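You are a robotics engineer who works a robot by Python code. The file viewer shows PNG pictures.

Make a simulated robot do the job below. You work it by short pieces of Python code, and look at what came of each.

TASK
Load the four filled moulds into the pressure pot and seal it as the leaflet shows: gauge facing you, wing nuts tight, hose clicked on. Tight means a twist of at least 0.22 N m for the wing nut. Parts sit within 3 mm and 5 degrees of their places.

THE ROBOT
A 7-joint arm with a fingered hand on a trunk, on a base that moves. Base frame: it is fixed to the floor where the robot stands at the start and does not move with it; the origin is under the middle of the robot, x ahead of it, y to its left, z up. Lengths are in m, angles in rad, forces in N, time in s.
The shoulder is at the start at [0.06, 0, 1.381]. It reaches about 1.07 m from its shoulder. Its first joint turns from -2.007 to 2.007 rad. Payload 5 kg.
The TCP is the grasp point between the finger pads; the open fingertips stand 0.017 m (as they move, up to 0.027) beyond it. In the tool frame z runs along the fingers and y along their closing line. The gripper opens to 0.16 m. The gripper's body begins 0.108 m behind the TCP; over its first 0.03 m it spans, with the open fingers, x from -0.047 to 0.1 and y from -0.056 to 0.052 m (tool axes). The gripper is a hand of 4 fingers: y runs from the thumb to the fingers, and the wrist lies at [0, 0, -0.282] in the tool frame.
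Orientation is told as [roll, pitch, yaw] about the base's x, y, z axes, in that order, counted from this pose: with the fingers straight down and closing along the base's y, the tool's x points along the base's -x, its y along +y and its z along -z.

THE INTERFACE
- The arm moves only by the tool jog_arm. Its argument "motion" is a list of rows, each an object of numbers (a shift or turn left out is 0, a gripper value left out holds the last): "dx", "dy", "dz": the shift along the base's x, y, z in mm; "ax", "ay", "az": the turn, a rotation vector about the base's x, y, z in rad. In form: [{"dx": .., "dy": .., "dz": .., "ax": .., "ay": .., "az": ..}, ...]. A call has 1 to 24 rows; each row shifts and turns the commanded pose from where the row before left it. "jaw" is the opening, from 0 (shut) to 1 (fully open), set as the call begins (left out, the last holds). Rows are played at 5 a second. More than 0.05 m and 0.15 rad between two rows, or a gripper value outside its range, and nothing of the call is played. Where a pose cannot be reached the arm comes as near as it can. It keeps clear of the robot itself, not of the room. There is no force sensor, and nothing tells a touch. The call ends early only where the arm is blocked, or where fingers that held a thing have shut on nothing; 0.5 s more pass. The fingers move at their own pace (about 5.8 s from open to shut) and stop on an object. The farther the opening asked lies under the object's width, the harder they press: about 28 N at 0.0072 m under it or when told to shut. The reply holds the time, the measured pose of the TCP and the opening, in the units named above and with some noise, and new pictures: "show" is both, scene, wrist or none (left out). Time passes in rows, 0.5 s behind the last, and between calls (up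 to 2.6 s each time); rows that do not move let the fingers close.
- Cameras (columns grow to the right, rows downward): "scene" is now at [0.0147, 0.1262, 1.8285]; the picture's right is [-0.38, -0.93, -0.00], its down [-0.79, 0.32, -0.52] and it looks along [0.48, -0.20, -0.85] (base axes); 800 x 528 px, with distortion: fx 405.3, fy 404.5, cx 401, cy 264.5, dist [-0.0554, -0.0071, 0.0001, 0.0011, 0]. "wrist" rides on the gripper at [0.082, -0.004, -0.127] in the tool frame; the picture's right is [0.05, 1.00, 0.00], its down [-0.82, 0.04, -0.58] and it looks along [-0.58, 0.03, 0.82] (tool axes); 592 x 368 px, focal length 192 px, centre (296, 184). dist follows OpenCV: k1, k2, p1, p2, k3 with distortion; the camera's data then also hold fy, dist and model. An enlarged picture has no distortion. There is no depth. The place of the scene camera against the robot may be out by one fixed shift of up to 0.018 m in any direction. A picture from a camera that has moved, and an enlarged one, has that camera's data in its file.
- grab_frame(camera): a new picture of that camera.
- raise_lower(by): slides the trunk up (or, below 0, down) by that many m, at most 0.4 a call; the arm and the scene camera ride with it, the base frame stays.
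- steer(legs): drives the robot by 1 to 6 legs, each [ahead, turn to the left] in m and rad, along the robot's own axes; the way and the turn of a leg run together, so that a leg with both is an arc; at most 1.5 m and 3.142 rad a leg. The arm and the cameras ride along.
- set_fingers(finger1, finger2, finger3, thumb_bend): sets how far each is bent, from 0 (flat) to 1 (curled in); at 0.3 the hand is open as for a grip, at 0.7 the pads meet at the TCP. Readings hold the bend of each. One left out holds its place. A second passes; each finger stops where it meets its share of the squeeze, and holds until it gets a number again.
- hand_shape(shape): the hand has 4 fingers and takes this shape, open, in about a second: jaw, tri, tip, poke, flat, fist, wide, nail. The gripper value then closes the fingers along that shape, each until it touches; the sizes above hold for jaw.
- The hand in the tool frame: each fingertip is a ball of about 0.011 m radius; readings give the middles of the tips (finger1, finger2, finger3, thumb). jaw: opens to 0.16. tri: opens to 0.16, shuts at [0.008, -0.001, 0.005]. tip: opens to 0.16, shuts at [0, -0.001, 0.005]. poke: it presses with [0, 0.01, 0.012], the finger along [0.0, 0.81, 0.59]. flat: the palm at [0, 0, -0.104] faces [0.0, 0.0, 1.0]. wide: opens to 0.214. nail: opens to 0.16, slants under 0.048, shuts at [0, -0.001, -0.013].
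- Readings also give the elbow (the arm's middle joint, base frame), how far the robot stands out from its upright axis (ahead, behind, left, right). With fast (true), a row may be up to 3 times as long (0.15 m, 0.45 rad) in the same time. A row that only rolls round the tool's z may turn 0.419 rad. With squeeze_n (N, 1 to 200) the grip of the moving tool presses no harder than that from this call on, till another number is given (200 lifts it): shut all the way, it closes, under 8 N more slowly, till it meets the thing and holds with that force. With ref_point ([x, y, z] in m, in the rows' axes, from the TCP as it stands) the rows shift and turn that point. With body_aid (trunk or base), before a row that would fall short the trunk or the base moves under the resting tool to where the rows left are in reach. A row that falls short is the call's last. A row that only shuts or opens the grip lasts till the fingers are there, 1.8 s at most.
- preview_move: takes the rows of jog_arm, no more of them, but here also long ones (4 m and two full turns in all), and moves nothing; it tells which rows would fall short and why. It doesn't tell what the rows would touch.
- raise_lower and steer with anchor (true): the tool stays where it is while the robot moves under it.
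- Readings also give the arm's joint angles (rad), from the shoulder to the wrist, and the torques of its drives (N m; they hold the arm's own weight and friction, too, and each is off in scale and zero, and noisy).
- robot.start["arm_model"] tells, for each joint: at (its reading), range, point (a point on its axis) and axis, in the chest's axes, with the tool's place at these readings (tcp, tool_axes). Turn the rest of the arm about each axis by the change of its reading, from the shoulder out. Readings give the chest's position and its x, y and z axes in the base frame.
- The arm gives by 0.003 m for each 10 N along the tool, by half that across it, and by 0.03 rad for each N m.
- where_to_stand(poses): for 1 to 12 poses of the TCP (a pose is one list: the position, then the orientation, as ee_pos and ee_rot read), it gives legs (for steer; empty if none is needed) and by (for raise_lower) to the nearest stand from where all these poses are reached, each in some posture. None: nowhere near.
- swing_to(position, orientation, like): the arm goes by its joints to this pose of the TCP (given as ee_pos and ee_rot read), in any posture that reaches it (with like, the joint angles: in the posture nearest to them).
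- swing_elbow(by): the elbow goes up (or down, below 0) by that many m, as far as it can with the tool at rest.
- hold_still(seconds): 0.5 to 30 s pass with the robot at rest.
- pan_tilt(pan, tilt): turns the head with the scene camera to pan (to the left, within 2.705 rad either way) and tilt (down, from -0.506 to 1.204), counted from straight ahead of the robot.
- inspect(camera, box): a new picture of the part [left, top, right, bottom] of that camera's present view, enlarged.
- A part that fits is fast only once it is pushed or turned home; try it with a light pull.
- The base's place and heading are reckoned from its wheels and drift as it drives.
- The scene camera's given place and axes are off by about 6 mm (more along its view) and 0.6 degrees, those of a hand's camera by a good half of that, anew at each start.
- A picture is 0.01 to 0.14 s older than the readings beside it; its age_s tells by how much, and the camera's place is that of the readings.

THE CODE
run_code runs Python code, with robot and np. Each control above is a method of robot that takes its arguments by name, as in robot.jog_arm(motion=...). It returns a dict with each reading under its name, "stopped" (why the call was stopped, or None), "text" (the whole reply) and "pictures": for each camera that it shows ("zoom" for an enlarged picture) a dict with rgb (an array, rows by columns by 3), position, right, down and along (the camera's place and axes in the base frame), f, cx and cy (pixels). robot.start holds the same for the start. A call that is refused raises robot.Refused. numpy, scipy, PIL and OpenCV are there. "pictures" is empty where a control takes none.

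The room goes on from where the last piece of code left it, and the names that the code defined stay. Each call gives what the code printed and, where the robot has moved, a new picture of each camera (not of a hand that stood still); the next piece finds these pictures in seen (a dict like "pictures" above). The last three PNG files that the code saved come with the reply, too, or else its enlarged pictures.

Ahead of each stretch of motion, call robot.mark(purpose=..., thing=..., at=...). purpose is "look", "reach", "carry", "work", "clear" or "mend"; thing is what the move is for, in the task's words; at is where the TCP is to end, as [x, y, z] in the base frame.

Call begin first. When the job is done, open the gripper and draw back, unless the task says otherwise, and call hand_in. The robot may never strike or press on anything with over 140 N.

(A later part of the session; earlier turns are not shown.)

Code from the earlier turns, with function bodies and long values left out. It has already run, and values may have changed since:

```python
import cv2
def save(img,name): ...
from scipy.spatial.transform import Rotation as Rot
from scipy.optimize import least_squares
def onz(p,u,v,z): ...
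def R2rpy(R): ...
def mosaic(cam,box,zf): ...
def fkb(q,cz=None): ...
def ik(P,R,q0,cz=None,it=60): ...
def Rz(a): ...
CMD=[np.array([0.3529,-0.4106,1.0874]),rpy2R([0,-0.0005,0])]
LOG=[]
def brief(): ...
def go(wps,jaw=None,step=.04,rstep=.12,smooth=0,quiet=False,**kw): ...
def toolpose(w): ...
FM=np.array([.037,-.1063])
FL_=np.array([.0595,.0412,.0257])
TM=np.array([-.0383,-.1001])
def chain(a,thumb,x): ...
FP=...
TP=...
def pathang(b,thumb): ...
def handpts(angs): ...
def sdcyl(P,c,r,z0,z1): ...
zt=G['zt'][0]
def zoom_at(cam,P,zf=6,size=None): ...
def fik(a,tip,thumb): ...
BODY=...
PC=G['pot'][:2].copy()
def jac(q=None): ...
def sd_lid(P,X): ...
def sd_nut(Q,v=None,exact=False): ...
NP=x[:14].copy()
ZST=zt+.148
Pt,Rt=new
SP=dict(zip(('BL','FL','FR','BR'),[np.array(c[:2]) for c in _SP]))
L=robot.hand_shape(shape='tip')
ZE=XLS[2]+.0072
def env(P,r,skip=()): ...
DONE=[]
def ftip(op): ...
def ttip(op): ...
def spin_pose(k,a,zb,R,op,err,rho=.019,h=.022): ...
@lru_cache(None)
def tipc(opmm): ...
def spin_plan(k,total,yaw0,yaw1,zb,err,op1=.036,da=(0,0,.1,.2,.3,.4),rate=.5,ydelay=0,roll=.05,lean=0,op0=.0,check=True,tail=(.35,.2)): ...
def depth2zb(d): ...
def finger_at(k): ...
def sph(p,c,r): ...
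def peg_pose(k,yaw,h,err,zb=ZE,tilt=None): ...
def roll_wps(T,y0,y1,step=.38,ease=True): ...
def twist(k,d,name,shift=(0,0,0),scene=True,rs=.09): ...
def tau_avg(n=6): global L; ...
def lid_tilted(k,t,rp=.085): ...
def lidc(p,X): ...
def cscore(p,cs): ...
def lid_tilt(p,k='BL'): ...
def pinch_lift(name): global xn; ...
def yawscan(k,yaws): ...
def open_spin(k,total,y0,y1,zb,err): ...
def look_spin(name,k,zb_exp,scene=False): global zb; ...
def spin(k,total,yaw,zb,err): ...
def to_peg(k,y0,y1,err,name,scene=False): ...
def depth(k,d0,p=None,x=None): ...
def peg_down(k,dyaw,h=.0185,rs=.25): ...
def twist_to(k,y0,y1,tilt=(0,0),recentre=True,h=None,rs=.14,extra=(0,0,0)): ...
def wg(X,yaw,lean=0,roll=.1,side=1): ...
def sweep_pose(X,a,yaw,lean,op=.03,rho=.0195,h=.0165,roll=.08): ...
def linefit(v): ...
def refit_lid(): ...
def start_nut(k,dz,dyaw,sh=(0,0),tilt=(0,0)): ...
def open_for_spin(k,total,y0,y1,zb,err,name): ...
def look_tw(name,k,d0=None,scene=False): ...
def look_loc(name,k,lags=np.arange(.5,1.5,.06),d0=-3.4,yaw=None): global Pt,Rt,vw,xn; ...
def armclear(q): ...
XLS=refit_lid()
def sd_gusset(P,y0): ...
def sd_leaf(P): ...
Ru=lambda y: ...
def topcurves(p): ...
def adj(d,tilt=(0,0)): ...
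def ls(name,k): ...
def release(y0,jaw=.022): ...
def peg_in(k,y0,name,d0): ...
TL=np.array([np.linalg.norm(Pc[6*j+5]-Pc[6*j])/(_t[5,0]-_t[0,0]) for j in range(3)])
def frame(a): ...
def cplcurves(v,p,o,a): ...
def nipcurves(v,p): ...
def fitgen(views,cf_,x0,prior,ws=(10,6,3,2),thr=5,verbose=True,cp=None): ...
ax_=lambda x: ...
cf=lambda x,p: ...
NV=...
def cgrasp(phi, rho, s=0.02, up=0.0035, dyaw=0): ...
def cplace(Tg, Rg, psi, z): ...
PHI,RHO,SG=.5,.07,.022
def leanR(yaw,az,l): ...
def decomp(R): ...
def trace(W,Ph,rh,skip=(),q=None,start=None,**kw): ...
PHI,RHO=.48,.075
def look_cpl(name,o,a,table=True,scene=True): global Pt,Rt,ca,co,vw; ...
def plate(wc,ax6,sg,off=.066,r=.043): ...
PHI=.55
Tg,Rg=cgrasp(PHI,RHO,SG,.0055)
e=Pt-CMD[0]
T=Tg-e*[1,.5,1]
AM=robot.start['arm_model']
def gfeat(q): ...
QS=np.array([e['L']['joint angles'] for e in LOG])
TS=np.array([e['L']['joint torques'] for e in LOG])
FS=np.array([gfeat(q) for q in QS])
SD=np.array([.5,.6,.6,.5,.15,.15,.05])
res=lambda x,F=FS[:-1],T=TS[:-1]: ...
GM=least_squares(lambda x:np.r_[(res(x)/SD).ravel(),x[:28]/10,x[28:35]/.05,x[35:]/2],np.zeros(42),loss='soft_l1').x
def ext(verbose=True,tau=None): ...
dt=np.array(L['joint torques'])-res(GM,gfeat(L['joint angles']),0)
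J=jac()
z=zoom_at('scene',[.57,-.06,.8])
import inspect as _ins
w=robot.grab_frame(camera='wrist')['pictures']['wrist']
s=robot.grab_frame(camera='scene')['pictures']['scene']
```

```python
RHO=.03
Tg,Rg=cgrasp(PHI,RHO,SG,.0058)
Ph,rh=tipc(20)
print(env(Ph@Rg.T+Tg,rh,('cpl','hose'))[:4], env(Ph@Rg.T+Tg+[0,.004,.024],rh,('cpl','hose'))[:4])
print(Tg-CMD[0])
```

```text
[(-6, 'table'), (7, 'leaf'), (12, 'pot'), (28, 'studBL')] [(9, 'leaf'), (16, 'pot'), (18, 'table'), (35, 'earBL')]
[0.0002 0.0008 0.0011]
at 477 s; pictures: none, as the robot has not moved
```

```python
pc_=CMD[0]+CMD[1]@[0,0,.005]
for rho in(.075,.06,.05,.04,.03):
  for phi in (.55,.52,.5):
    Rg=cgrasp(phi,rho,SG,.0058)[1];Tg=pc_-Rg@[0,0,.005]+[0,.0008,.001];P=Ph@Rg.T+Tg
    i=(sd_leaf(P)-rh).argmin();q,e=ik(Tg,Rg,L['joint angles'],None)
    print(rho,phi,env(P,rh,('cpl','hose','table'))[:3],Ph[i].round(3),rh[i],P[i].round(3),armclear(q))
```

```text
0.075 0.55 [(12, 'pot'), (17, 'leaf'), (33, 'studBL')] [ 0.     0.    -0.282] 0.08 [0.655 0.081 1.04 ] 12
0.075 0.52 [(11, 'pot'), (18, 'leaf'), (31, 'studBL')] [ 0.     0.    -0.282] 0.08 [0.655 0.074 1.044] 15
0.075 0.5 [(11, 'pot'), (19, 'leaf'), (30, 'studBL')] [ 0.     0.    -0.282] 0.08 [0.655 0.069 1.047] 17
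0.06 0.55 [(12, 'pot'), (14, 'leaf'), (31, 'studBL')] [ 0.     0.    -0.282] 0.08 [0.652 0.082 1.04 ] 9
0.06 0.52 [(11, 'pot'), (14, 'leaf'), (29, 'studBL')] [ 0.     0.    -0.282] 0.08 [0.652 0.074 1.045] 12
0.06 0.5 [(11, 'pot'), (15, 'leaf'), (28, 'studBL')] [ 0.     0.    -0.282] 0.08 [0.652 0.069 1.047] 14
0.05 0.55 [(11, 'leaf'), (12, 'pot'), (30, 'studBL')] [ 0.     0.    -0.282] 0.08 [0.649 0.082 1.04 ] 7
0.05 0.52 [(11, 'pot'), (12, 'leaf'), (28, 'studBL')] [ 0.     0.    -0.282] 0.08 [0.649 0.074 1.045] 10
0.05 0.5 [(11, 'pot'), (13, 'leaf'), (26, 'studBL')] [ 0.     0.    -0.282] 0.08 [0.649 0.069 1.047] 12
0.04 0.55 [(9, 'leaf'), (12, 'pot'), (29, 'studBL')] [ 0.     0.    -0.282] 0.08 [0.647 0.082 1.04 ] 5
0.04 0.52 [(10, 'leaf'), (11, 'pot'), (26, 'studBL')] [ 0.     0.    -0.282] 0.08 [0.647 0.074 1.045] 8
0.04 0.5 [(11, 'leaf'), (11, 'pot'), (25, 'studBL')] [ 0.     0.    -0.282] 0.08 [0.647 0.069 1.048] 10
0.03 0.55 [(6, 'leaf'), (12, 'pot'), (27, 'studBL')] [ 0.     0.    -0.282] 0.08 [0.644 0.082 1.041] 3
0.03 0.52 [(7, 'leaf'), (11, 'pot'), (25, 'studBL')] [ 0.     0.    -0.282] 0.08 [0.644 0.074 1.045] 6
0.03 0.5 [(8, 'leaf'), (11, 'pot'), (24, 'studBL')] [ 0.     0.    -0.282] 0.08 [0.644 0.069 1.048] 8
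at 477 s; pictures: none, as the robot has not moved
```

```python
PHI=.5;RHO=.04
Rg=cgrasp(PHI,RHO,SG,.0058)[1];Tg=pc_-Rg@[0,0,.005]+[0,.0005,.0001]
robot.mark(purpose='reach',thing='hose coupling',at=Tg.tolist())
go([(Tg,Rg)],rstep=.035,quiet=True);ext()
w0=robot.grab_frame(camera='wrist')['pictures']['wrist'];print(toolpose(w0)[0]-CMD[0])
go([(Tg,Rg)],jaw=0.,squeeze_n=10,quiet=True);print(L['gripper_width'],L['stopped'])
T1=Tg+[0,.002,.032]
robot.mark(purpose='carry',thing='hose coupling',at=[.575,-.18,.965])
if L['gripper_width']>.012: go([(T1,Rg)],step=.008)
```

```text
force on tool [ 0.9 -2.5  2.8] dtau [-0.63  1.69  2.65  0.54  0.48 -0.4  -0.18] resid [ 0.58  0.01  0.75 -0.19  0.    0.03 -0.18]
[0.0003 0.0001 0.002 ]
0.0137 None
t 480.5 stop None pos [0.6322, -0.0621, 0.8323] rot [0.047, 0.501, 1.561] w 0.0128 | cmd [ 0.6325 -0.0639  0.8314] [0.0456 0.4996 1.562 ]
  q [-0.105, 1.019, 0.04, 1.749, -1.089, 0.824, -2.436] tau [-0.76, -27.33, 2.28, -4.11, -0.08, 0.53, 0.15] elbow [0.4695, 0.0366, 1.43] chest 1.2614
  tips [[0.029, 0.104, 0.0002], [0.0, 0.0155, 0.0058], [-0.0294, 0.1019, 0.001], [0.0, -0.0205, 0.0039]] [0.19, 0.67, 0.21, 0.66]
at 480 s; pictures: scene, wrist
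```

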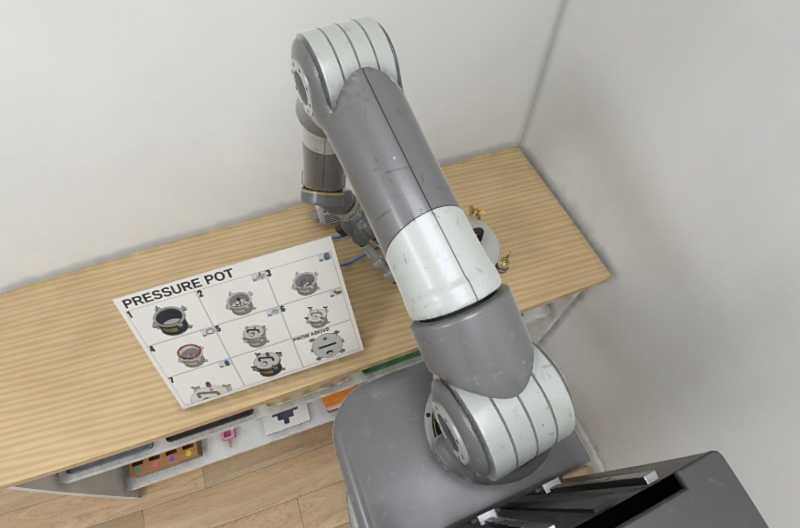

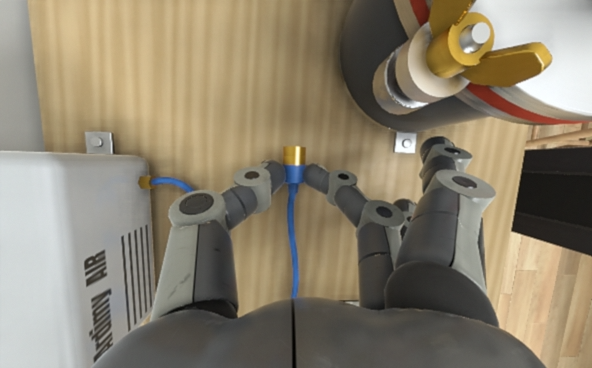

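```python
look_cpl('held0',None,ca,table=False)
```

```text
fit [ 0.6321 -0.0892  0.8201  0.1956  0.0079] n [45] inl 31 sd [0.     0.0001 0.0004 0.0086 0.0019]
err [-0.0001  0.0007 -0.0005] face [ 0.6321 -0.0892  0.8201] axis [ 0.0166  0.9987 -0.0473] | in tool: axis [-0.8993  0.0136 -0.4372] phi 0.453 s 0.0232 centre at pinch [-0.0033 -0.0007  0.0117]
at 480 s; pictures: a.png
```

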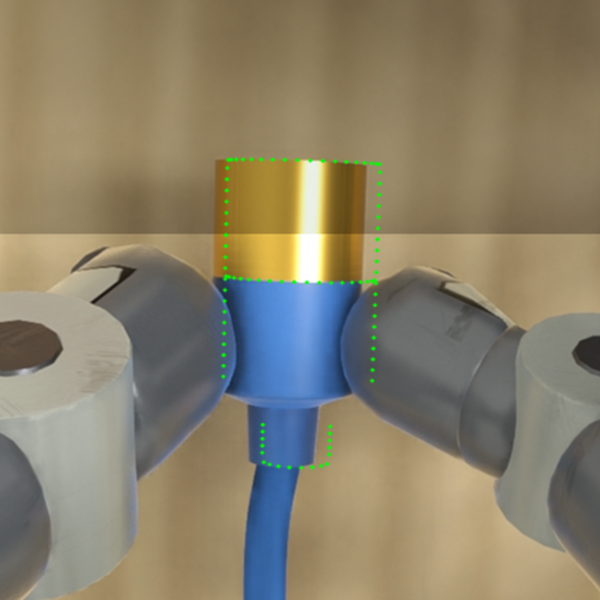

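```python
look_cpl('held0',co+Rt@[0,-.0018,0],ca,table=True)
```

```text
fit [ 0.6337 -0.0891  0.8188 -0.018  -0.0077] n [70] inl 56 sd [0.0001 0.     0.0003 0.0054 0.0017]
err [-0.0001  0.0007 -0.0005] face [ 0.6337 -0.0891  0.8188] axis [ 0.0243  0.9993 -0.0293] | in tool: axis [-0.8911  0.0067 -0.4537] phi 0.471 s 0.0232 centre at pinch [-0.0038 -0.0024  0.0124]
at 480 s; pictures: a.png
```

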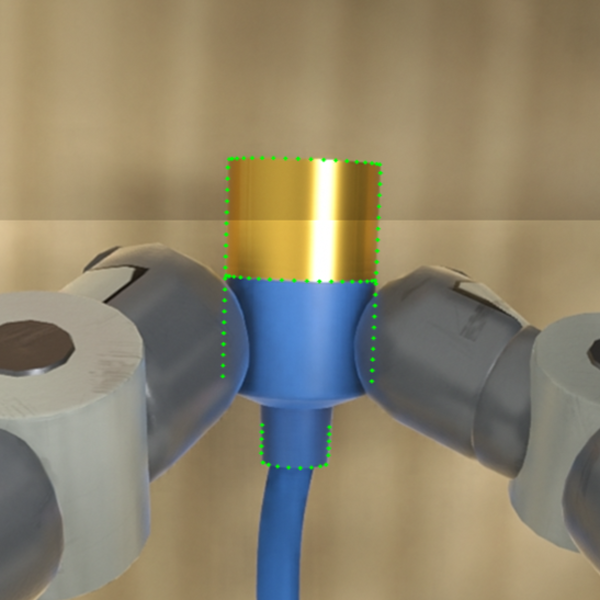

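```python
OT=Rt.T@(co-Pt);AT=Rt.T@ca;print(OT,AT)
def cpose(psi,face,OT_=None,AT_=None):
    o=OT if OT_ is None else OT_;a=AT if AT_ is None else AT_
    b=np.array([0,0,-1.]);b=b-a*(b@a);b/=np.linalg.norm(b);u=np.array([np.cos(psi),np.sin(psi),0])
    R=np.c_[[0,0,1],u,np.cross([0,0,1],u)]@np.c_[a,b,np.cross(a,b)].T
    return np.array(face)-R@o,R
Ph,rh=tipc(13)
for psi in np.arange(.5,1.11,.1):
    T_,R_=cpose(psi,[NV[0],NV[1],.921]);print(round(psi,2),T_,np.round(decomp(R_),2),env(Ph@R_.T+T_,rh,('cpl','hose','nipple'))[:4])
```

```text
[ 0.0169 -0.0026  0.0229] [-0.8911  0.0067 -0.4537]
0.5 [ 0.577  -0.185   0.9465] [-2.65  0.5   1.1 ] [(3, 'wallB'), (7, 'studBL'), (16, 'pot'), (22, 'studBR')]
0.6 [ 0.5766 -0.1838  0.9465] [-2.55  0.6   1.1 ] [(7, 'studBL'), (16, 'pot'), (17, 'wallB'), (29, 'studBR')]
0.7 [ 0.576  -0.1827  0.9465] [-2.45  0.7   1.1 ] [(8, 'studBL'), (16, 'pot'), (30, 'earBL'), (33, 'handle')]
0.8 [ 0.5753 -0.1816  0.9465] [-2.35  0.8   1.1 ] [(9, 'studBL'), (16, 'pot'), (31, 'earBL'), (31, 'handle')]
0.9 [ 0.5745 -0.1805  0.9465] [-2.25  0.9   1.1 ] [(11, 'studBL'), (16, 'pot'), (27, 'handle'), (33, 'earBL')]
1.0 [ 0.5736 -0.1796  0.9465] [-2.15  1.    1.1 ] [(14, 'studBL'), (16, 'pot'), (22, 'handle'), (35, 'earBL')]
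1.1 [ 0.5726 -0.1788  0.9465] [-2.05  1.1   1.1 ] [(16, 'pot'), (17, 'handle'), (18, 'studBL'), (38, 'earBL')]
at 480 s; pictures: none, as the robot has not moved
```

```python
y0,az0,l0=decomp(CMD[1]);print(y0,az0,l0)
PSI=.9
Th,Rh=cpose(PSI,[NV[0],NV[1],.955]);y1,az1,l1=decomp(Rh)
W=[(np.array([.642,-.060,.885]),leanR(y0-.05,1.40,.5)),
   (np.array([.662,-.062,.945]),leanR(y0-.35,1.33,.48)),
   (np.array([.675,-.072,.995]),leanR(y0-1.0,1.27,.48)),
   (np.array([.675,-.088,1.022]),leanR(y0-1.8,1.2,.5)),
   (np.array([.66,-.108,1.035]),leanR(y0-2.6,1.12,.58)),
   (np.array([.632,-.135,1.035]),leanR(y0-3.3,1.03,.76)),
   (np.array([.598,-.162,1.015]),leanR(y1+.1,.95,.98)),
   (Th,Rh)]
q=trace(W,Ph,rh,('cpl','hose'),step=.03,rstep=.14)
print(fkb(q)[2])
```

```text
1.5504134005597763 1.467128787519825 0.5014622385362708
0 [ 0.633 -0.064  0.831] [(12, 'pot'), (17, 'leaf')] 22 [-0.1   1.02  0.04  1.75 -1.09  0.82 -2.44] 
2 [ 0.642 -0.06   0.885] [(11, 'pot'), (24, 'studBL')] 65 [-0.07  0.93  0.07  1.73 -1.03  0.95 -2.55] 
4 [ 0.655 -0.061  0.925] [(30, 'studBL'), (35, 'pot')] 107 [-0.06  0.87  0.07  1.7  -0.97  1.03 -2.5 ] 
6 [ 0.665 -0.064  0.955] [(46, 'studBL'), (60, 'earBL')] 139 [-0.07  0.83  0.05  1.67 -0.92  1.09 -2.38] 
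8 [ 0.67  -0.068  0.975] [(64, 'studBL'), (79, 'earBL')] 160 [-0.09  0.8   0.01  1.64 -0.87  1.13 -2.2 ] 
10 [ 0.675 -0.072  0.995] [(77, 'leaf'), (80, 'studBL')] 182 [-0.11  0.78 -0.03  1.62 -0.83  1.17 -2.02] 
12 [ 0.675 -0.077  1.004] [(86, 'leaf'), (86, 'studBL')] 190 [-0.14  0.78 -0.08  1.61 -0.8   1.19 -1.8 ] 
14 [ 0.675 -0.083  1.013] [(84, 'wallB'), (91, 'studBL')] 199 [-0.16  0.77 -0.12  1.59 -0.76  1.21 -1.59] 
16 [ 0.675 -0.088  1.022] [(80, 'wallB'), (97, 'comp')] 209 [-0.19  0.77 -0.18  1.58 -0.73  1.23 -1.38] 
18 [ 0.67  -0.095  1.026] [(80, 'wallB'), (95, 'comp')] 209 [-0.23  0.77 -0.24  1.58 -0.71  1.25 -1.14] 
20 [ 0.665 -0.101  1.031] [(79, 'wallB'), (98, 'studBL')] 211 [-0.27  0.78 -0.3   1.58 -0.68  1.27 -0.92] 
22 [ 0.66  -0.108  1.035] [(76, 'wallB'), (98, 'studBL')] 214 [-0.3   0.8  -0.36  1.57 -0.65  1.3  -0.7 ] 
24 [ 0.651 -0.117  1.035] [(77, 'wallB'), (94, 'studBL')] 204 [-0.36  0.83 -0.43  1.57 -0.65  1.32 -0.49] 
26 [ 0.641 -0.126  1.035] [(76, 'wallB'), (90, 'studBL')] 196 [-0.4   0.86 -0.49  1.57 -0.65  1.36 -0.29] 
28 [ 0.632 -0.135  1.035] [(72, 'wallB'), (88, 'studBL')] 191 [-0.43  0.91 -0.55  1.55 -0.63  1.41 -0.11] 
30 [ 0.615 -0.149  1.025] [(72, 'wallB'), (76, 'studBL')] 165 [-0.47  0.99 -0.61  1.54 -0.65  1.45  0.06] 
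32 [ 0.598 -0.162  1.015] [(65, 'studBL'), (69, 'wallB')] 141 [-0.49  1.09 -0.67  1.51 -0.65  1.52  0.21] 
34 [ 0.58  -0.176  0.988] [(41, 'handle'), (44, 'nipple')] 106 [-0.49  1.19 -0.68  1.49 -0.66  1.55  0.27] 
36 [ 0.575 -0.181  0.98 ] [(33, 'handle'), (36, 'nipple')] 96 [-0.48  1.22 -0.68  1.48 -0.66  1.56  0.28] 
[[ 0.12    0.0001  1.1615]
 [ 0.12    0.0001  1.2615]
 [ 0.2166  0.0506  1.3013]
 [ 0.4628  0.1514  1.3655]
 [ 0.5695  0.1209  1.2941]
 [ 0.7306  0.0161  1.1082]
 [ 0.6918 -0.0327  1.0765]]
at 480 s; pictures: none, as the robot has not moved
```

```python
W[0]=(np.array([.645,-.056,.885]),W[0][1]);W[1]=(np.array([.663,-.060,.945]),W[1][1])
robot.mark(purpose='carry',thing='hose coupling',at=Th.tolist())
go(W[:4],step=.022,rstep=.14,smooth=2)
```

```text
clock: 482.2
ee_pos: [0.6642, -0.0623, 0.9575]
ee_rot: [-0.142, 0.46, 1.006]
gripper_width: 0.0
shape: tip
bend: [0.01, 0.71, 0.03, 0.7]
fingertips: [[0.0302, 0.1246, -0.0144], [0.0002, 0.0081, 0.0065], [-0.03, 0.1239, -0.0154], [0.0005, -0.0131, 0.0047]]
joint angles: [-0.073, 0.82, 0.049, 1.67, -0.911, 1.096, -2.356]
joint torques: [-0.78, -27.12, 2.46, -5.93, -0.29, 0.18, 0.22]
elbow: [0.4321, 0.0248, 1.4977]
joints allow a turn about the tool's z of: [6.283, -0.698]
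trunk travel left (down, up): [-0.87, 0.12]
robot x, y, heading: [0.0584, -0.0003, 0.004]
stands out: [0.697, 0.302, 0.345, 0.345]
chest position: [0.0616, 0.0003, 1.2614]
chest axes: [[1.0, -0.0004, 0.0001], [0.0004, 1.0, 0.0], [-0.0001, 0.0, 1.0]]
head pan, tilt: [-0.384, 1.025]
stopped in row 8: the held thing left the tool; the commanded pose is now the measured one
t 482.2 stop stopped in row 8: the held thing left the tool; the commanded pose is now the measured one pos [0.6642, -0.0623, 0.9575] rot [-0.142, 0.46, 1.006] w 0.0 | cmd [ 0.675 -0.088  1.022] [-0.4969  0.058  -0.2643]
  q [-0.073, 0.82, 0.049, 1.67, -0.911, 1.096, -2.356] tau [-0.78, -27.12, 2.46, -5.93, -0.29, 0.18, 0.22] elbow [0.4321, 0.0248, 1.4977] chest 1.2614
  tips [[0.0302, 0.1246, -0.0144], [0.0002, 0.0081, 0.0065], [-0.03, 0.1239, -0.0154], [0.0005, -0.0131, 0.0047]] [0.01, 0.71, 0.03, 0.7]
at 482 s; pictures: scene, wrist
```

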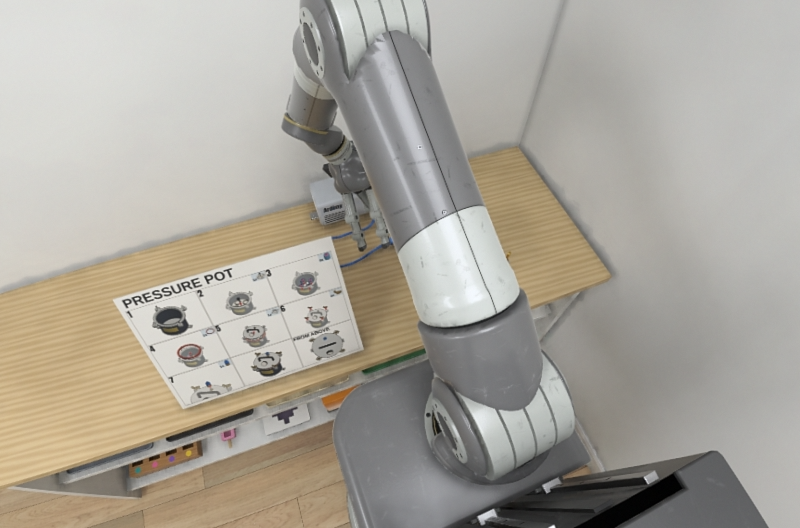

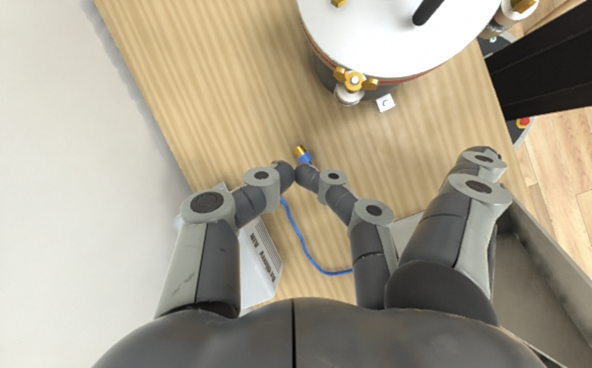

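```python
w0=robot.grab_frame(camera='wrist')['pictures']['wrist'];Pn,Rn=toolpose(w0);print(Pn,R2rpy(Rn))
CMD[0],CMD[1]=Pn.copy(),Rn.copy()
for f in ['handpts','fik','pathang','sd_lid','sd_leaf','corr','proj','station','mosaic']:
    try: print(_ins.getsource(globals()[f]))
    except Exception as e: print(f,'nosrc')
print(BODY)
v=zoom_at('wrist',[.64,-.06,.79],6,(120,120));save(v['rgb'],'a.png')
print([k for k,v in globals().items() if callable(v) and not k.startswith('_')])
```

```text
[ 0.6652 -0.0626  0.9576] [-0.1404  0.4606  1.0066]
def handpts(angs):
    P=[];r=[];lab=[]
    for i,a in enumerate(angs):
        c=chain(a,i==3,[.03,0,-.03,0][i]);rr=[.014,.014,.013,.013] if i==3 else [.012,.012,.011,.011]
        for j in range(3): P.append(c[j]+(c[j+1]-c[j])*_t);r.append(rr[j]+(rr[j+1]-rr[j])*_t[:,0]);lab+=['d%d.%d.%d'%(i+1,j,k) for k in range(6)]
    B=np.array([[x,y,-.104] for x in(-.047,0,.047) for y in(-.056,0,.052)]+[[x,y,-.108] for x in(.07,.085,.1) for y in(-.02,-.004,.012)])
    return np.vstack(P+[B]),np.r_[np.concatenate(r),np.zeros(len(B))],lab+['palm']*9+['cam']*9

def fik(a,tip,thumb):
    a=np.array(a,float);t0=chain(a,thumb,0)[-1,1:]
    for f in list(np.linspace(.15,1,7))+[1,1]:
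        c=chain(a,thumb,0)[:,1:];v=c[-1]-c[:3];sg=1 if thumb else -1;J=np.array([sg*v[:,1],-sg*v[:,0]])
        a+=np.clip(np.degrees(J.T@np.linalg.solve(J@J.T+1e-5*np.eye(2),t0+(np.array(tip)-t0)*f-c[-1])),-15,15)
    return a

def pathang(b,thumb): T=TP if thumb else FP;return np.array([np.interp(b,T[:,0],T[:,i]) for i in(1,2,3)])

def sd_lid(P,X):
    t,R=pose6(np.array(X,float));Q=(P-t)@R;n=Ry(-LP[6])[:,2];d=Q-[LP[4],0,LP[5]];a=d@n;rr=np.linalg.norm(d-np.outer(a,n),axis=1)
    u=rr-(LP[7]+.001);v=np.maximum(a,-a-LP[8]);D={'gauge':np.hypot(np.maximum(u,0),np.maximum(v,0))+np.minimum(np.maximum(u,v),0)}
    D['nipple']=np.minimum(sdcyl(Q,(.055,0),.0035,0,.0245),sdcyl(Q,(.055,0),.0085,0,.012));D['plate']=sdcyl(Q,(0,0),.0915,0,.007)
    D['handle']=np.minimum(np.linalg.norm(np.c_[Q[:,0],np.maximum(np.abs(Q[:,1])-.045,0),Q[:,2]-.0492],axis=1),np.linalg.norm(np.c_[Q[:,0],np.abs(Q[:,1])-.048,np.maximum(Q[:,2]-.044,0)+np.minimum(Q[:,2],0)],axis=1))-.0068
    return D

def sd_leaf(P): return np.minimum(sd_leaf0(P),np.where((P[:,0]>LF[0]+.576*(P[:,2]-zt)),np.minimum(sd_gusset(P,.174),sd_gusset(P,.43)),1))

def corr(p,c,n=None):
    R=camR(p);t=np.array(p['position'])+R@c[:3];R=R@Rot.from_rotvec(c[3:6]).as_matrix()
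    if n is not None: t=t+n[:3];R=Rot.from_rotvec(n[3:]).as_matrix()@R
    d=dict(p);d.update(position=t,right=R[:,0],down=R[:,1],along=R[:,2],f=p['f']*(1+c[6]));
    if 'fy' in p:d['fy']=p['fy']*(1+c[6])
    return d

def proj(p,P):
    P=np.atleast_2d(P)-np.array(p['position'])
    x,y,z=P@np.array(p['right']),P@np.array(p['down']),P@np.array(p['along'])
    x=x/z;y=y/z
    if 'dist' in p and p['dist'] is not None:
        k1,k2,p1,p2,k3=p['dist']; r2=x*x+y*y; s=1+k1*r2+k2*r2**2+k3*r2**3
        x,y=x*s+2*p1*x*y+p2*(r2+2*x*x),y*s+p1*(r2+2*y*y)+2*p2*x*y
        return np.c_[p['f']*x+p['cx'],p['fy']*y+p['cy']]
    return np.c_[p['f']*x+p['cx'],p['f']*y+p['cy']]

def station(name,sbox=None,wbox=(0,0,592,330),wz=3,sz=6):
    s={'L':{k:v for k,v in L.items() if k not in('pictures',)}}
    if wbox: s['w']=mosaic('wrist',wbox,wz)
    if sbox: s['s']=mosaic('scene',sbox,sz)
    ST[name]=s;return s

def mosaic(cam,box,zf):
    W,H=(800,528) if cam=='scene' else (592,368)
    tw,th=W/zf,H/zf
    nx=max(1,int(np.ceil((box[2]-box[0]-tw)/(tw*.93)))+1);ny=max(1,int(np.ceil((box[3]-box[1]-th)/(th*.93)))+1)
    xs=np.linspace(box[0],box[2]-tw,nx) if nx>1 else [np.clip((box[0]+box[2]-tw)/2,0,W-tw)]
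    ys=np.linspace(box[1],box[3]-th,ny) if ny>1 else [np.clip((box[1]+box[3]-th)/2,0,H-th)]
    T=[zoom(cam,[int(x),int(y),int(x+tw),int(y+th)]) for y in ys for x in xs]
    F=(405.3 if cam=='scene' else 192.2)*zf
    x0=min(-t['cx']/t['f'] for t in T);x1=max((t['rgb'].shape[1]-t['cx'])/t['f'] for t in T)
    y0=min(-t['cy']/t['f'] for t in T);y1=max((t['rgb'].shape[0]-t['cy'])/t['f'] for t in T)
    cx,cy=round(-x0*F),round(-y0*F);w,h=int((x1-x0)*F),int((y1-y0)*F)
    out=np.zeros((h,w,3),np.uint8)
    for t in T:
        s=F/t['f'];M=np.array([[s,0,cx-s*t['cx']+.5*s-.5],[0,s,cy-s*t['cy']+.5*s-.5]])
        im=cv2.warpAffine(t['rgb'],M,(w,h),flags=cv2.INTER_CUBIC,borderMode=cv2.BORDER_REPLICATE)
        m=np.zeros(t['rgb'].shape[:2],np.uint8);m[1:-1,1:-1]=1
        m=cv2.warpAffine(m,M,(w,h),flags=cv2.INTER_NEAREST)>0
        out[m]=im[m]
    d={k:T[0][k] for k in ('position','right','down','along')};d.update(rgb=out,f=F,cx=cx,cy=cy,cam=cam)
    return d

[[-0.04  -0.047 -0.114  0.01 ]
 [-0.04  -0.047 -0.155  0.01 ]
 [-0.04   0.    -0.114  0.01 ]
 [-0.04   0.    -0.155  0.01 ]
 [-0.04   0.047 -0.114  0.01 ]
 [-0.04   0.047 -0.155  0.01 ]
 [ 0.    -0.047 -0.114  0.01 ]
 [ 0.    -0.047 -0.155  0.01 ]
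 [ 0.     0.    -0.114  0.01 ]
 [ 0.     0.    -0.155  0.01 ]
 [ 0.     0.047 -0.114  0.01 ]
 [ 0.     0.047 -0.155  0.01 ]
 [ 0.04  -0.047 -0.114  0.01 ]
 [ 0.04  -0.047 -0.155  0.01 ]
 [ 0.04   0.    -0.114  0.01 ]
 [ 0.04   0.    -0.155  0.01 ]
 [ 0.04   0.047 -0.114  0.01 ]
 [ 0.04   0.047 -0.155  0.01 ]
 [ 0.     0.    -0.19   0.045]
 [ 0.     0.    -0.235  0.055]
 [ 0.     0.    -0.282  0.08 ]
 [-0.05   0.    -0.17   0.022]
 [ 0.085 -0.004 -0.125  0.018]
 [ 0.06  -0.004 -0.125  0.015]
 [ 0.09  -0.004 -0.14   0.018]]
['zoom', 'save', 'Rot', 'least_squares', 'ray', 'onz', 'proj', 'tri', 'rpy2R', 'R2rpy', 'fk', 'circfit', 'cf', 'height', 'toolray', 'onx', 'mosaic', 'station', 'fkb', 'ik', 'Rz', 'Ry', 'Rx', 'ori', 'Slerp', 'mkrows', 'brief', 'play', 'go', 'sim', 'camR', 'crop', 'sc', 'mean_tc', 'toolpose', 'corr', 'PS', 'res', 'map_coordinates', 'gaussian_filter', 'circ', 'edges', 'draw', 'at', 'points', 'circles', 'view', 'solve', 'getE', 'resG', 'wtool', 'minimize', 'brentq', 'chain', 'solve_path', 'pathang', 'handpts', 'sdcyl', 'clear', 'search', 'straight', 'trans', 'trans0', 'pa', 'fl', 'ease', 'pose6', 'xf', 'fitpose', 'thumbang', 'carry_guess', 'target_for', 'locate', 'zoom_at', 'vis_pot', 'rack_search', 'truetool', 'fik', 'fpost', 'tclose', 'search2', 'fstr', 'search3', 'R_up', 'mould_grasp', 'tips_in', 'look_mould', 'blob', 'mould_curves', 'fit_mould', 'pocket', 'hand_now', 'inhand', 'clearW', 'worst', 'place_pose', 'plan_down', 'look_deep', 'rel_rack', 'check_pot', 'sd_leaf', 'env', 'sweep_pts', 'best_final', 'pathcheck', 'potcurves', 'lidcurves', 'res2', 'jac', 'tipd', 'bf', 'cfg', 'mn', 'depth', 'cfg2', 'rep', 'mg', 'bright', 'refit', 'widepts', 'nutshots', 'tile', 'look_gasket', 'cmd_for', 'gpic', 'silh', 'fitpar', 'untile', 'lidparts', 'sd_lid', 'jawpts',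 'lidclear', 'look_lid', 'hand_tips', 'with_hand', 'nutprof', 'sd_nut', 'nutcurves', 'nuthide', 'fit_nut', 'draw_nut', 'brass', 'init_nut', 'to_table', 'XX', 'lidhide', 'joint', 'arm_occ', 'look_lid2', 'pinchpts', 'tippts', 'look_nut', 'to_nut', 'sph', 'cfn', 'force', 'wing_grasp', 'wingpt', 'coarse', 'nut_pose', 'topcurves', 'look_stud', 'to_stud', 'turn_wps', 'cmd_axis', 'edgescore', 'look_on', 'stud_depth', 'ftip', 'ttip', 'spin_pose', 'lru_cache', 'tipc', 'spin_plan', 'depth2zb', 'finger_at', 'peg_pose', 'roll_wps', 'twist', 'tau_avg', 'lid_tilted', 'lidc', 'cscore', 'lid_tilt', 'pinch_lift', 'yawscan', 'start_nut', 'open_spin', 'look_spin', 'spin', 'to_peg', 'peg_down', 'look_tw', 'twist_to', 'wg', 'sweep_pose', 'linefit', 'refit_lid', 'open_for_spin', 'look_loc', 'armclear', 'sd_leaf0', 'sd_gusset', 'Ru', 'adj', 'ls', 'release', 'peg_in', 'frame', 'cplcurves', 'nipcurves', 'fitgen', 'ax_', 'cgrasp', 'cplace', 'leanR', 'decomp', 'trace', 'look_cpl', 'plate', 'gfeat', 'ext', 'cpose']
at 482 s; pictures: a.png
```

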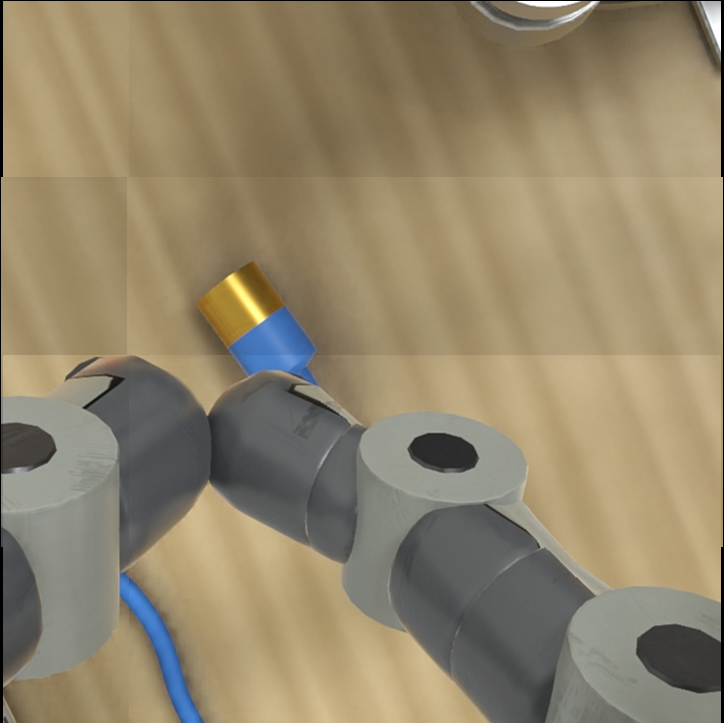

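```python
print(FP.round(1),TP.round(1),NP,DONE,ZE,PC)
a_=onz(v,227,283,.7885);b_=onz(v,287,370,.7885);print(a_,b_)
look_cpl('fallen',a_,(b_-a_)/np.linalg.norm(b_-a_))
```

```text
[[  0.3 -34.4  14.4   9. ]
 [  0.4 -37.3  31.4  22. ]
 [  0.4 -36.4  36.8  25. ]
 [  0.5 -34.9  38.3  26. ]
 [  0.5 -33.2  39.4  26.8]
 [  0.5 -31.1  40.2  27.3]
 [  0.6 -28.9  40.6  27.6]
 [  0.6 -26.4  40.7  27.7]
 [  0.6 -23.7  40.5  27.5]
 [  0.6 -20.8  39.9  27.2]
 [  0.6 -17.7  39.   26.5]
 [  0.7 -14.4  37.7  25.7]
 [  0.7 -10.8  36.1  24.5]
 [  0.8  -5.   49.   36. ]
 [  1.   10.   72.   55. ]] [[  0.3 -34.7   9.6  13.7]
 [  0.4 -43.5  44.7   7.4]
 [  0.4 -41.6  52.7   0. ]
 [  0.5 -40.2  54.9   0. ]
 [  0.5 -38.5  56.6   0. ]
 [  0.5 -36.4  57.7   0. ]
 [  0.6 -34.   58.4   0. ]
 [  0.6 -31.4  58.6   0. ]
 [  0.6 -28.5  58.4   0. ]
 [  0.6 -25.4  57.6   0. ]
 [  0.6 -22.   56.4   0. ]
 [  0.7 -18.3  54.6   0. ]
 [  0.7 -14.5  52.3   0. ]
 [  0.8  -8.   60.   10. ]] [0.008  0.0099 0.0043 0.0018 0.0066 0.011  0.0215 0.0188 0.0214 0.0198 0.012  0.0139 0.0042 0.0015] ['BL', 'FR', 'BR', 'FL'] 0.9151522460657662 [ 0.5077 -0.1884]
[ 0.6647 -0.097   0.7885] [ 0.6602 -0.0681  0.7885]
fit [ 0.6655 -0.0974  0.7873  0.0135  0.0251] n [70] inl 68 sd [0.0001 0.0001 0.0009 0.0135 0.004 ]
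err [0. 0. 0.] face [ 0.6655 -0.0974  0.7873] axis [-0.1773  0.9841 -0.0135] | in tool: axis [-0.666   0.6252 -0.4069] phi 0.548 s 0.0299 centre at pinch [-0.0695  0.0232  0.1544]
at 482 s; pictures: a.png
```

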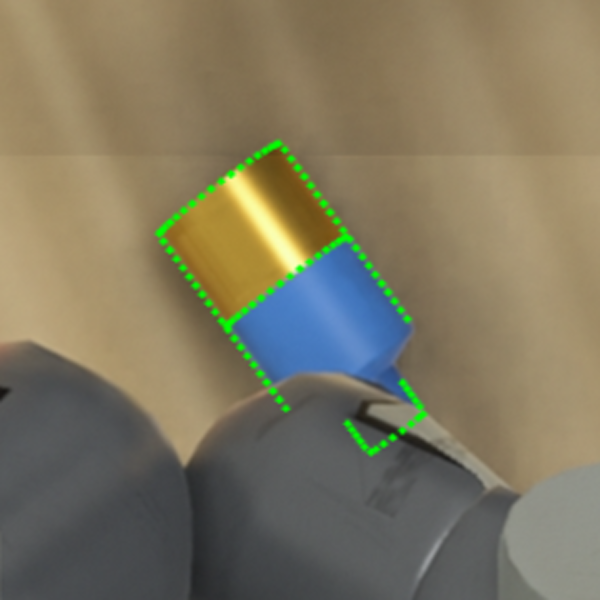

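```python
CO2,CA2=co.copy(),ca.copy()
WY={'BL':-.83,'FL':.575,'BR':-2.485,'FR':1.98}
def env2(P,r,lab=None,skip=(),n=4):
    D={'leaf':sd_leaf(P),'pot':np.minimum(sdcyl(P,PC,.08,0,zt+.123),sdcyl(P,PC,.092,zt+.108,ZE))}
    for k,c in SP.items():
        D['ear'+k]=sdcyl(P,c,.015,zt+.1,ZE);Q=(P-np.r_[c[:2],ZE])@Rz(WY[k]);D['nut'+k]=np.minimum(np.minimum(*sd_nut(Q,exact=True)),sdcyl(P,c,.004,zt+.1,ZST))
    D.update({'table':P[:,2]-zt,'wallR':P[:,1]+.585,'wallB':.865+.03*(P[:,1]+.586)-P[:,0]});D.update({k:v for k,v in sd_lid(P,XLS).items() if k!='plate'})
    D['comp']=np.linalg.norm(np.maximum(np.maximum([.775,-.083,0]-P,P-[.88,.095,.875]),0),axis=1)
    return sorted((round(float((v-r).min())*1000),k,lab[(v-r).argmin()] if lab else '') for k,v in D.items() if k not in skip)[:n]
FLAT=fik([-45,5,3],[.125,-.015],False)
def hp(b1,b2,b3,bt):
    fa=lambda b: pathang(b,False) if b>=.3 else FLAT+(pathang(.3,False)-FLAT)*b/.3
    P,r,lab=handpts([fa(b1),fa(b2),fa(b3),pathang(bt,True)]);return np.vstack([P,BODY[:,:3]]),np.r_[r,BODY[:,3]],lab+['b%d'%i for i in range(len(BODY))]
print(ZST,TM,TL,FM,FL_)
for b in(.7,.8,.9,1): print(b,chain(pathang(b,False),False,0)[:,1:].round(3).tolist())
for phi in (0,.1,.2,.3):
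  a=np.array([-np.cos(phi),0,-np.sin(phi)]);o=np.array([0,-.001,.005])+.0045*np.array([-np.sin(phi),0,np.cos(phi)])-a*.023
  for psi in np.arange(.6,1.5,.1):
    T_,R_=cpose(psi,[NV[0],NV[1],.921],o,a);P,r,lab=hp(0,.655,.7,.655);q_,e=ik(T_,R_,[-0.48,1.22,-0.68,1.48,-0.66,1.56,0.28])
    print(phi,round(psi,1),env2(P@R_.T+T_,r,lab),armclear(q_),q_.round(1) if e>.001 else '')
```

```text
0.9282771569772265 [-0.0383 -0.1001] [0.0555 0.0428 0.021 ] [ 0.037  -0.1063] [0.0595 0.0412 0.0257]
0.7 [[0.037, -0.106], [0.048, -0.048], [0.031, -0.011], [0.011, 0.006]]
0.8 [[0.037, -0.106], [0.042, -0.047], [0.014, -0.017], [-0.012, -0.013]]
0.9 [[0.037, -0.106], [0.034, -0.047], [-0.002, -0.028], [-0.027, -0.036]]
1 [[0.037, -0.106], [0.027, -0.048], [-0.014, -0.042], [-0.032, -0.061]]
0 0.6 [(-11, 'comp', 'b20'), (-6, 'nutBL', 'd4.0.5'), (-4, 'wallB', 'b20'), (8, 'nipple', 'd4.2.5')] -4 
0 0.7 [(-11, 'comp', 'b20'), (-7, 'nutBL', 'd4.0.5'), (8, 'nipple', 'd4.2.5'), (14, 'wallB', 'b20')] -11 
0 0.8 [(-11, 'comp', 'b20'), (-7, 'nutBL', 'd4.0.4'), (8, 'nipple', 'd4.2.5'), (15, 'earBL', 'd4.0.4')] -14 
0 0.9 [(-5, 'comp', 'b20'), (-5, 'nutBL', 'd4.0.4'), (8, 'nipple', 'd4.2.5'), (15, 'pot', 'd4.0.5')] -18 
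0 1.0 [(-3, 'nutBL', 'd4.0.3'), (6, 'comp', 'b20'), (8, 'nipple', 'd4.2.5'), (15, 'pot', 'd4.0.5')] -26 
0 1.1 [(2, 'nutBL', 'd4.0.2'), (8, 'nipple', 'd4.2.5'), (13, 'handle', 'd4.1.3'), (15, 'pot', 'd4.0.5')] -36 
0 1.2 [(7, 'handle', 'd4.1.2'), (8, 'nipple', 'd4.2.5'), (8, 'nutBL', 'd4.0.2'), (15, 'pot', 'd4.0.4')] -49 
0 1.3 [(1, 'handle', 'd4.1.2'), (8, 'nipple', 'd4.2.5'), (15, 'nutBL', 'd4.0.2'), (15, 'pot', 'd4.0.4')] -68 
0 1.4 [(-5, 'handle', 'd4.1.1'), (8, 'nipple', 'd4.2.5'), (15, 'pot', 'd4.0.3'), (18, 'leaf', 'b20')] -71 
0.1 0.6 [(-3, 'wallB', 'b20'), (-1, 'nutBL', 'd4.0.5'), (8, 'nipple', 'd4.2.5'), (16, 'pot', 'd4.2.5')] 20 
0.1 0.7 [(-1, 'nutBL', 'd4.0.5'), (8, 'nipple', 'd4.2.5'), (15, 'wallB', 'b20'), (16, 'pot', 'd4.2.5')] 15 
0.1 0.8 [(0, 'nutBL', 'd4.0.4'), (8, 'nipple', 'd4.2.5'), (16, 'pot', 'd4.2.5'), (18, 'comp', 'b20')] 9 
0.1 0.9 [(1, 'nutBL', 'd4.0.4'), (8, 'nipple', 'd4.2.5'), (16, 'pot', 'd4.2.5'), (22, 'comp', 'b20')] 3 
0.1 1.0 [(3, 'nutBL', 'd4.0.3'), (8, 'nipple', 'd4.2.5'), (16, 'pot', 'd4.2.5'), (19, 'handle', 'd4.1.3')] -5 
0.1 1.1 [(7, 'nutBL', 'd4.0.3'), (8, 'nipple', 'd4.2.5'), (13, 'handle', 'd4.1.3'), (16, 'pot', 'd4.2.5')] -16 
0.1 1.2 [(7, 'handle', 'd4.1.2'), (8, 'nipple', 'd4.2.5'), (12, 'nutBL', 'd4.0.2'), (16, 'pot', 'd4.2.5')] -32 
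0.1 1.3 [(1, 'handle', 'd4.1.2'), (8, 'nipple', 'd4.2.5'), (16, 'pot', 'd4.2.5'), (18, 'nutBL', 'd4.0.2')] -50 
0.1 1.4 [(-6, 'handle', 'd4.1.1'), (4, 'leaf', 'b20'), (8, 'nipple', 'd4.2.5'), (16, 'pot', 'd4.2.5')] -62 
0.2 0.6 [(1, 'wallB', 'b20'), (4, 'nutBL', 'd4.0.5'), (8, 'nipple', 'd4.2.5'), (16, 'pot', 'd4.2.5')] 44 
0.2 0.7 [(4, 'nutBL', 'd4.0.5'), (8, 'nipple', 'd4.2.5'), (16, 'pot', 'd4.2.5'), (19, 'wallB', 'b20')] 38 
0.2 0.8 [(6, 'nutBL', 'd4.0.5'), (8, 'nipple', 'd4.2.5'), (16, 'pot', 'd4.2.5'), (24, 'earBL', 'd4.1.2')] 31 
0.2 0.9 [(7, 'nutBL', 'd4.0.4'), (8, 'nipple', 'd4.2.5'), (16, 'pot', 'd4.2.5'), (23, 'handle', 'd4.1.4')] 24 
0.2 1.0 [(8, 'nipple', 'd4.2.5'), (9, 'nutBL', 'd4.0.3'), (16, 'pot', 'd4.2.5'), (18, 'handle', 'd4.1.3')] 14 
0.2 1.1 [(8, 'nipple', 'd4.2.5'), (13, 'handle', 'd4.1.3'), (13, 'nutBL', 'd4.0.3'), (16, 'pot', 'd4.2.5')] 1 
0.2 1.2 [(7, 'handle', 'd4.1.2'), (8, 'nipple', 'd4.2.5'), (16, 'pot', 'd4.2.5'), (17, 'nutBL', 'd4.0.2')] -15 
0.2 1.3 [(1, 'handle', 'd4.1.2'), (8, 'nipple', 'd4.2.5'), (13, 'leaf', 'b20'), (16, 'pot', 'd4.2.5')] -33 
0.2 1.4 [(-11, 'leaf', 'b20'), (-6, 'handle', 'd4.1.1'), (8, 'nipple', 'd4.2.5'), (16, 'pot', 'd4.2.5')] -51 
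0.3 0.6 [(6, 'wallB', 'b20'), (8, 'nipple', 'd4.2.5'), (9, 'nutBL', 'd4.1.1'), (16, 'pot', 'd4.2.5')] 67 
0.3 0.7 [(8, 'nipple', 'd4.2.5'), (9, 'nutBL', 'd4.0.5'), (16, 'pot', 'd4.2.5'), (24, 'wallB', 'b20')] 60 
0.3 0.8 [(8, 'nipple', 'd4.2.5'), (11, 'nutBL', 'd4.0.5'), (16, 'pot', 'd4.2.5'), (26, 'handle', 'd4.2.5')] 52 
0.3 0.9 [(8, 'nipple', 'd4.2.5'), (13, 'nutBL', 'd4.0.4'), (16, 'pot', 'd4.2.5'), (23, 'handle', 'd4.1.4')] 43 
0.3 1.0 [(8, 'nipple', 'd4.2.5'), (16, 'nutBL', 'd4.0.4'), (16, 'pot', 'd4.2.5'), (18, 'handle', 'd4.1.3')] 32 
0.3 1.1 [(8, 'nipple', 'd4.2.5'), (13, 'handle', 'd4.1.3'), (16, 'pot', 'd4.2.5'), (19, 'nutBL', 'd4.0.3')] 18 
0.3 1.2 [(7, 'handle', 'd4.1.2'), (8, 'nipple', 'd4.2.5'), (16, 'pot', 'd4.2.5'), (24, 'nutBL', 'd4.0.2')] 1 
0.3 1.3 [(0, 'handle', 'd4.1.2'), (4, 'leaf', 'b20'), (8, 'nipple', 'd4.2.5'), (16, 'pot', 'd4.2.5')] -17 
0.3 1.4 [(-24, 'leaf', 'b20'), (-6, 'handle', 'd4.1.1'), (8, 'nipple', 'd4.2.5'), (16, 'pot', 'd4.2.5')] -37
at 482 s; pictures: none, as the robot has not moved
```

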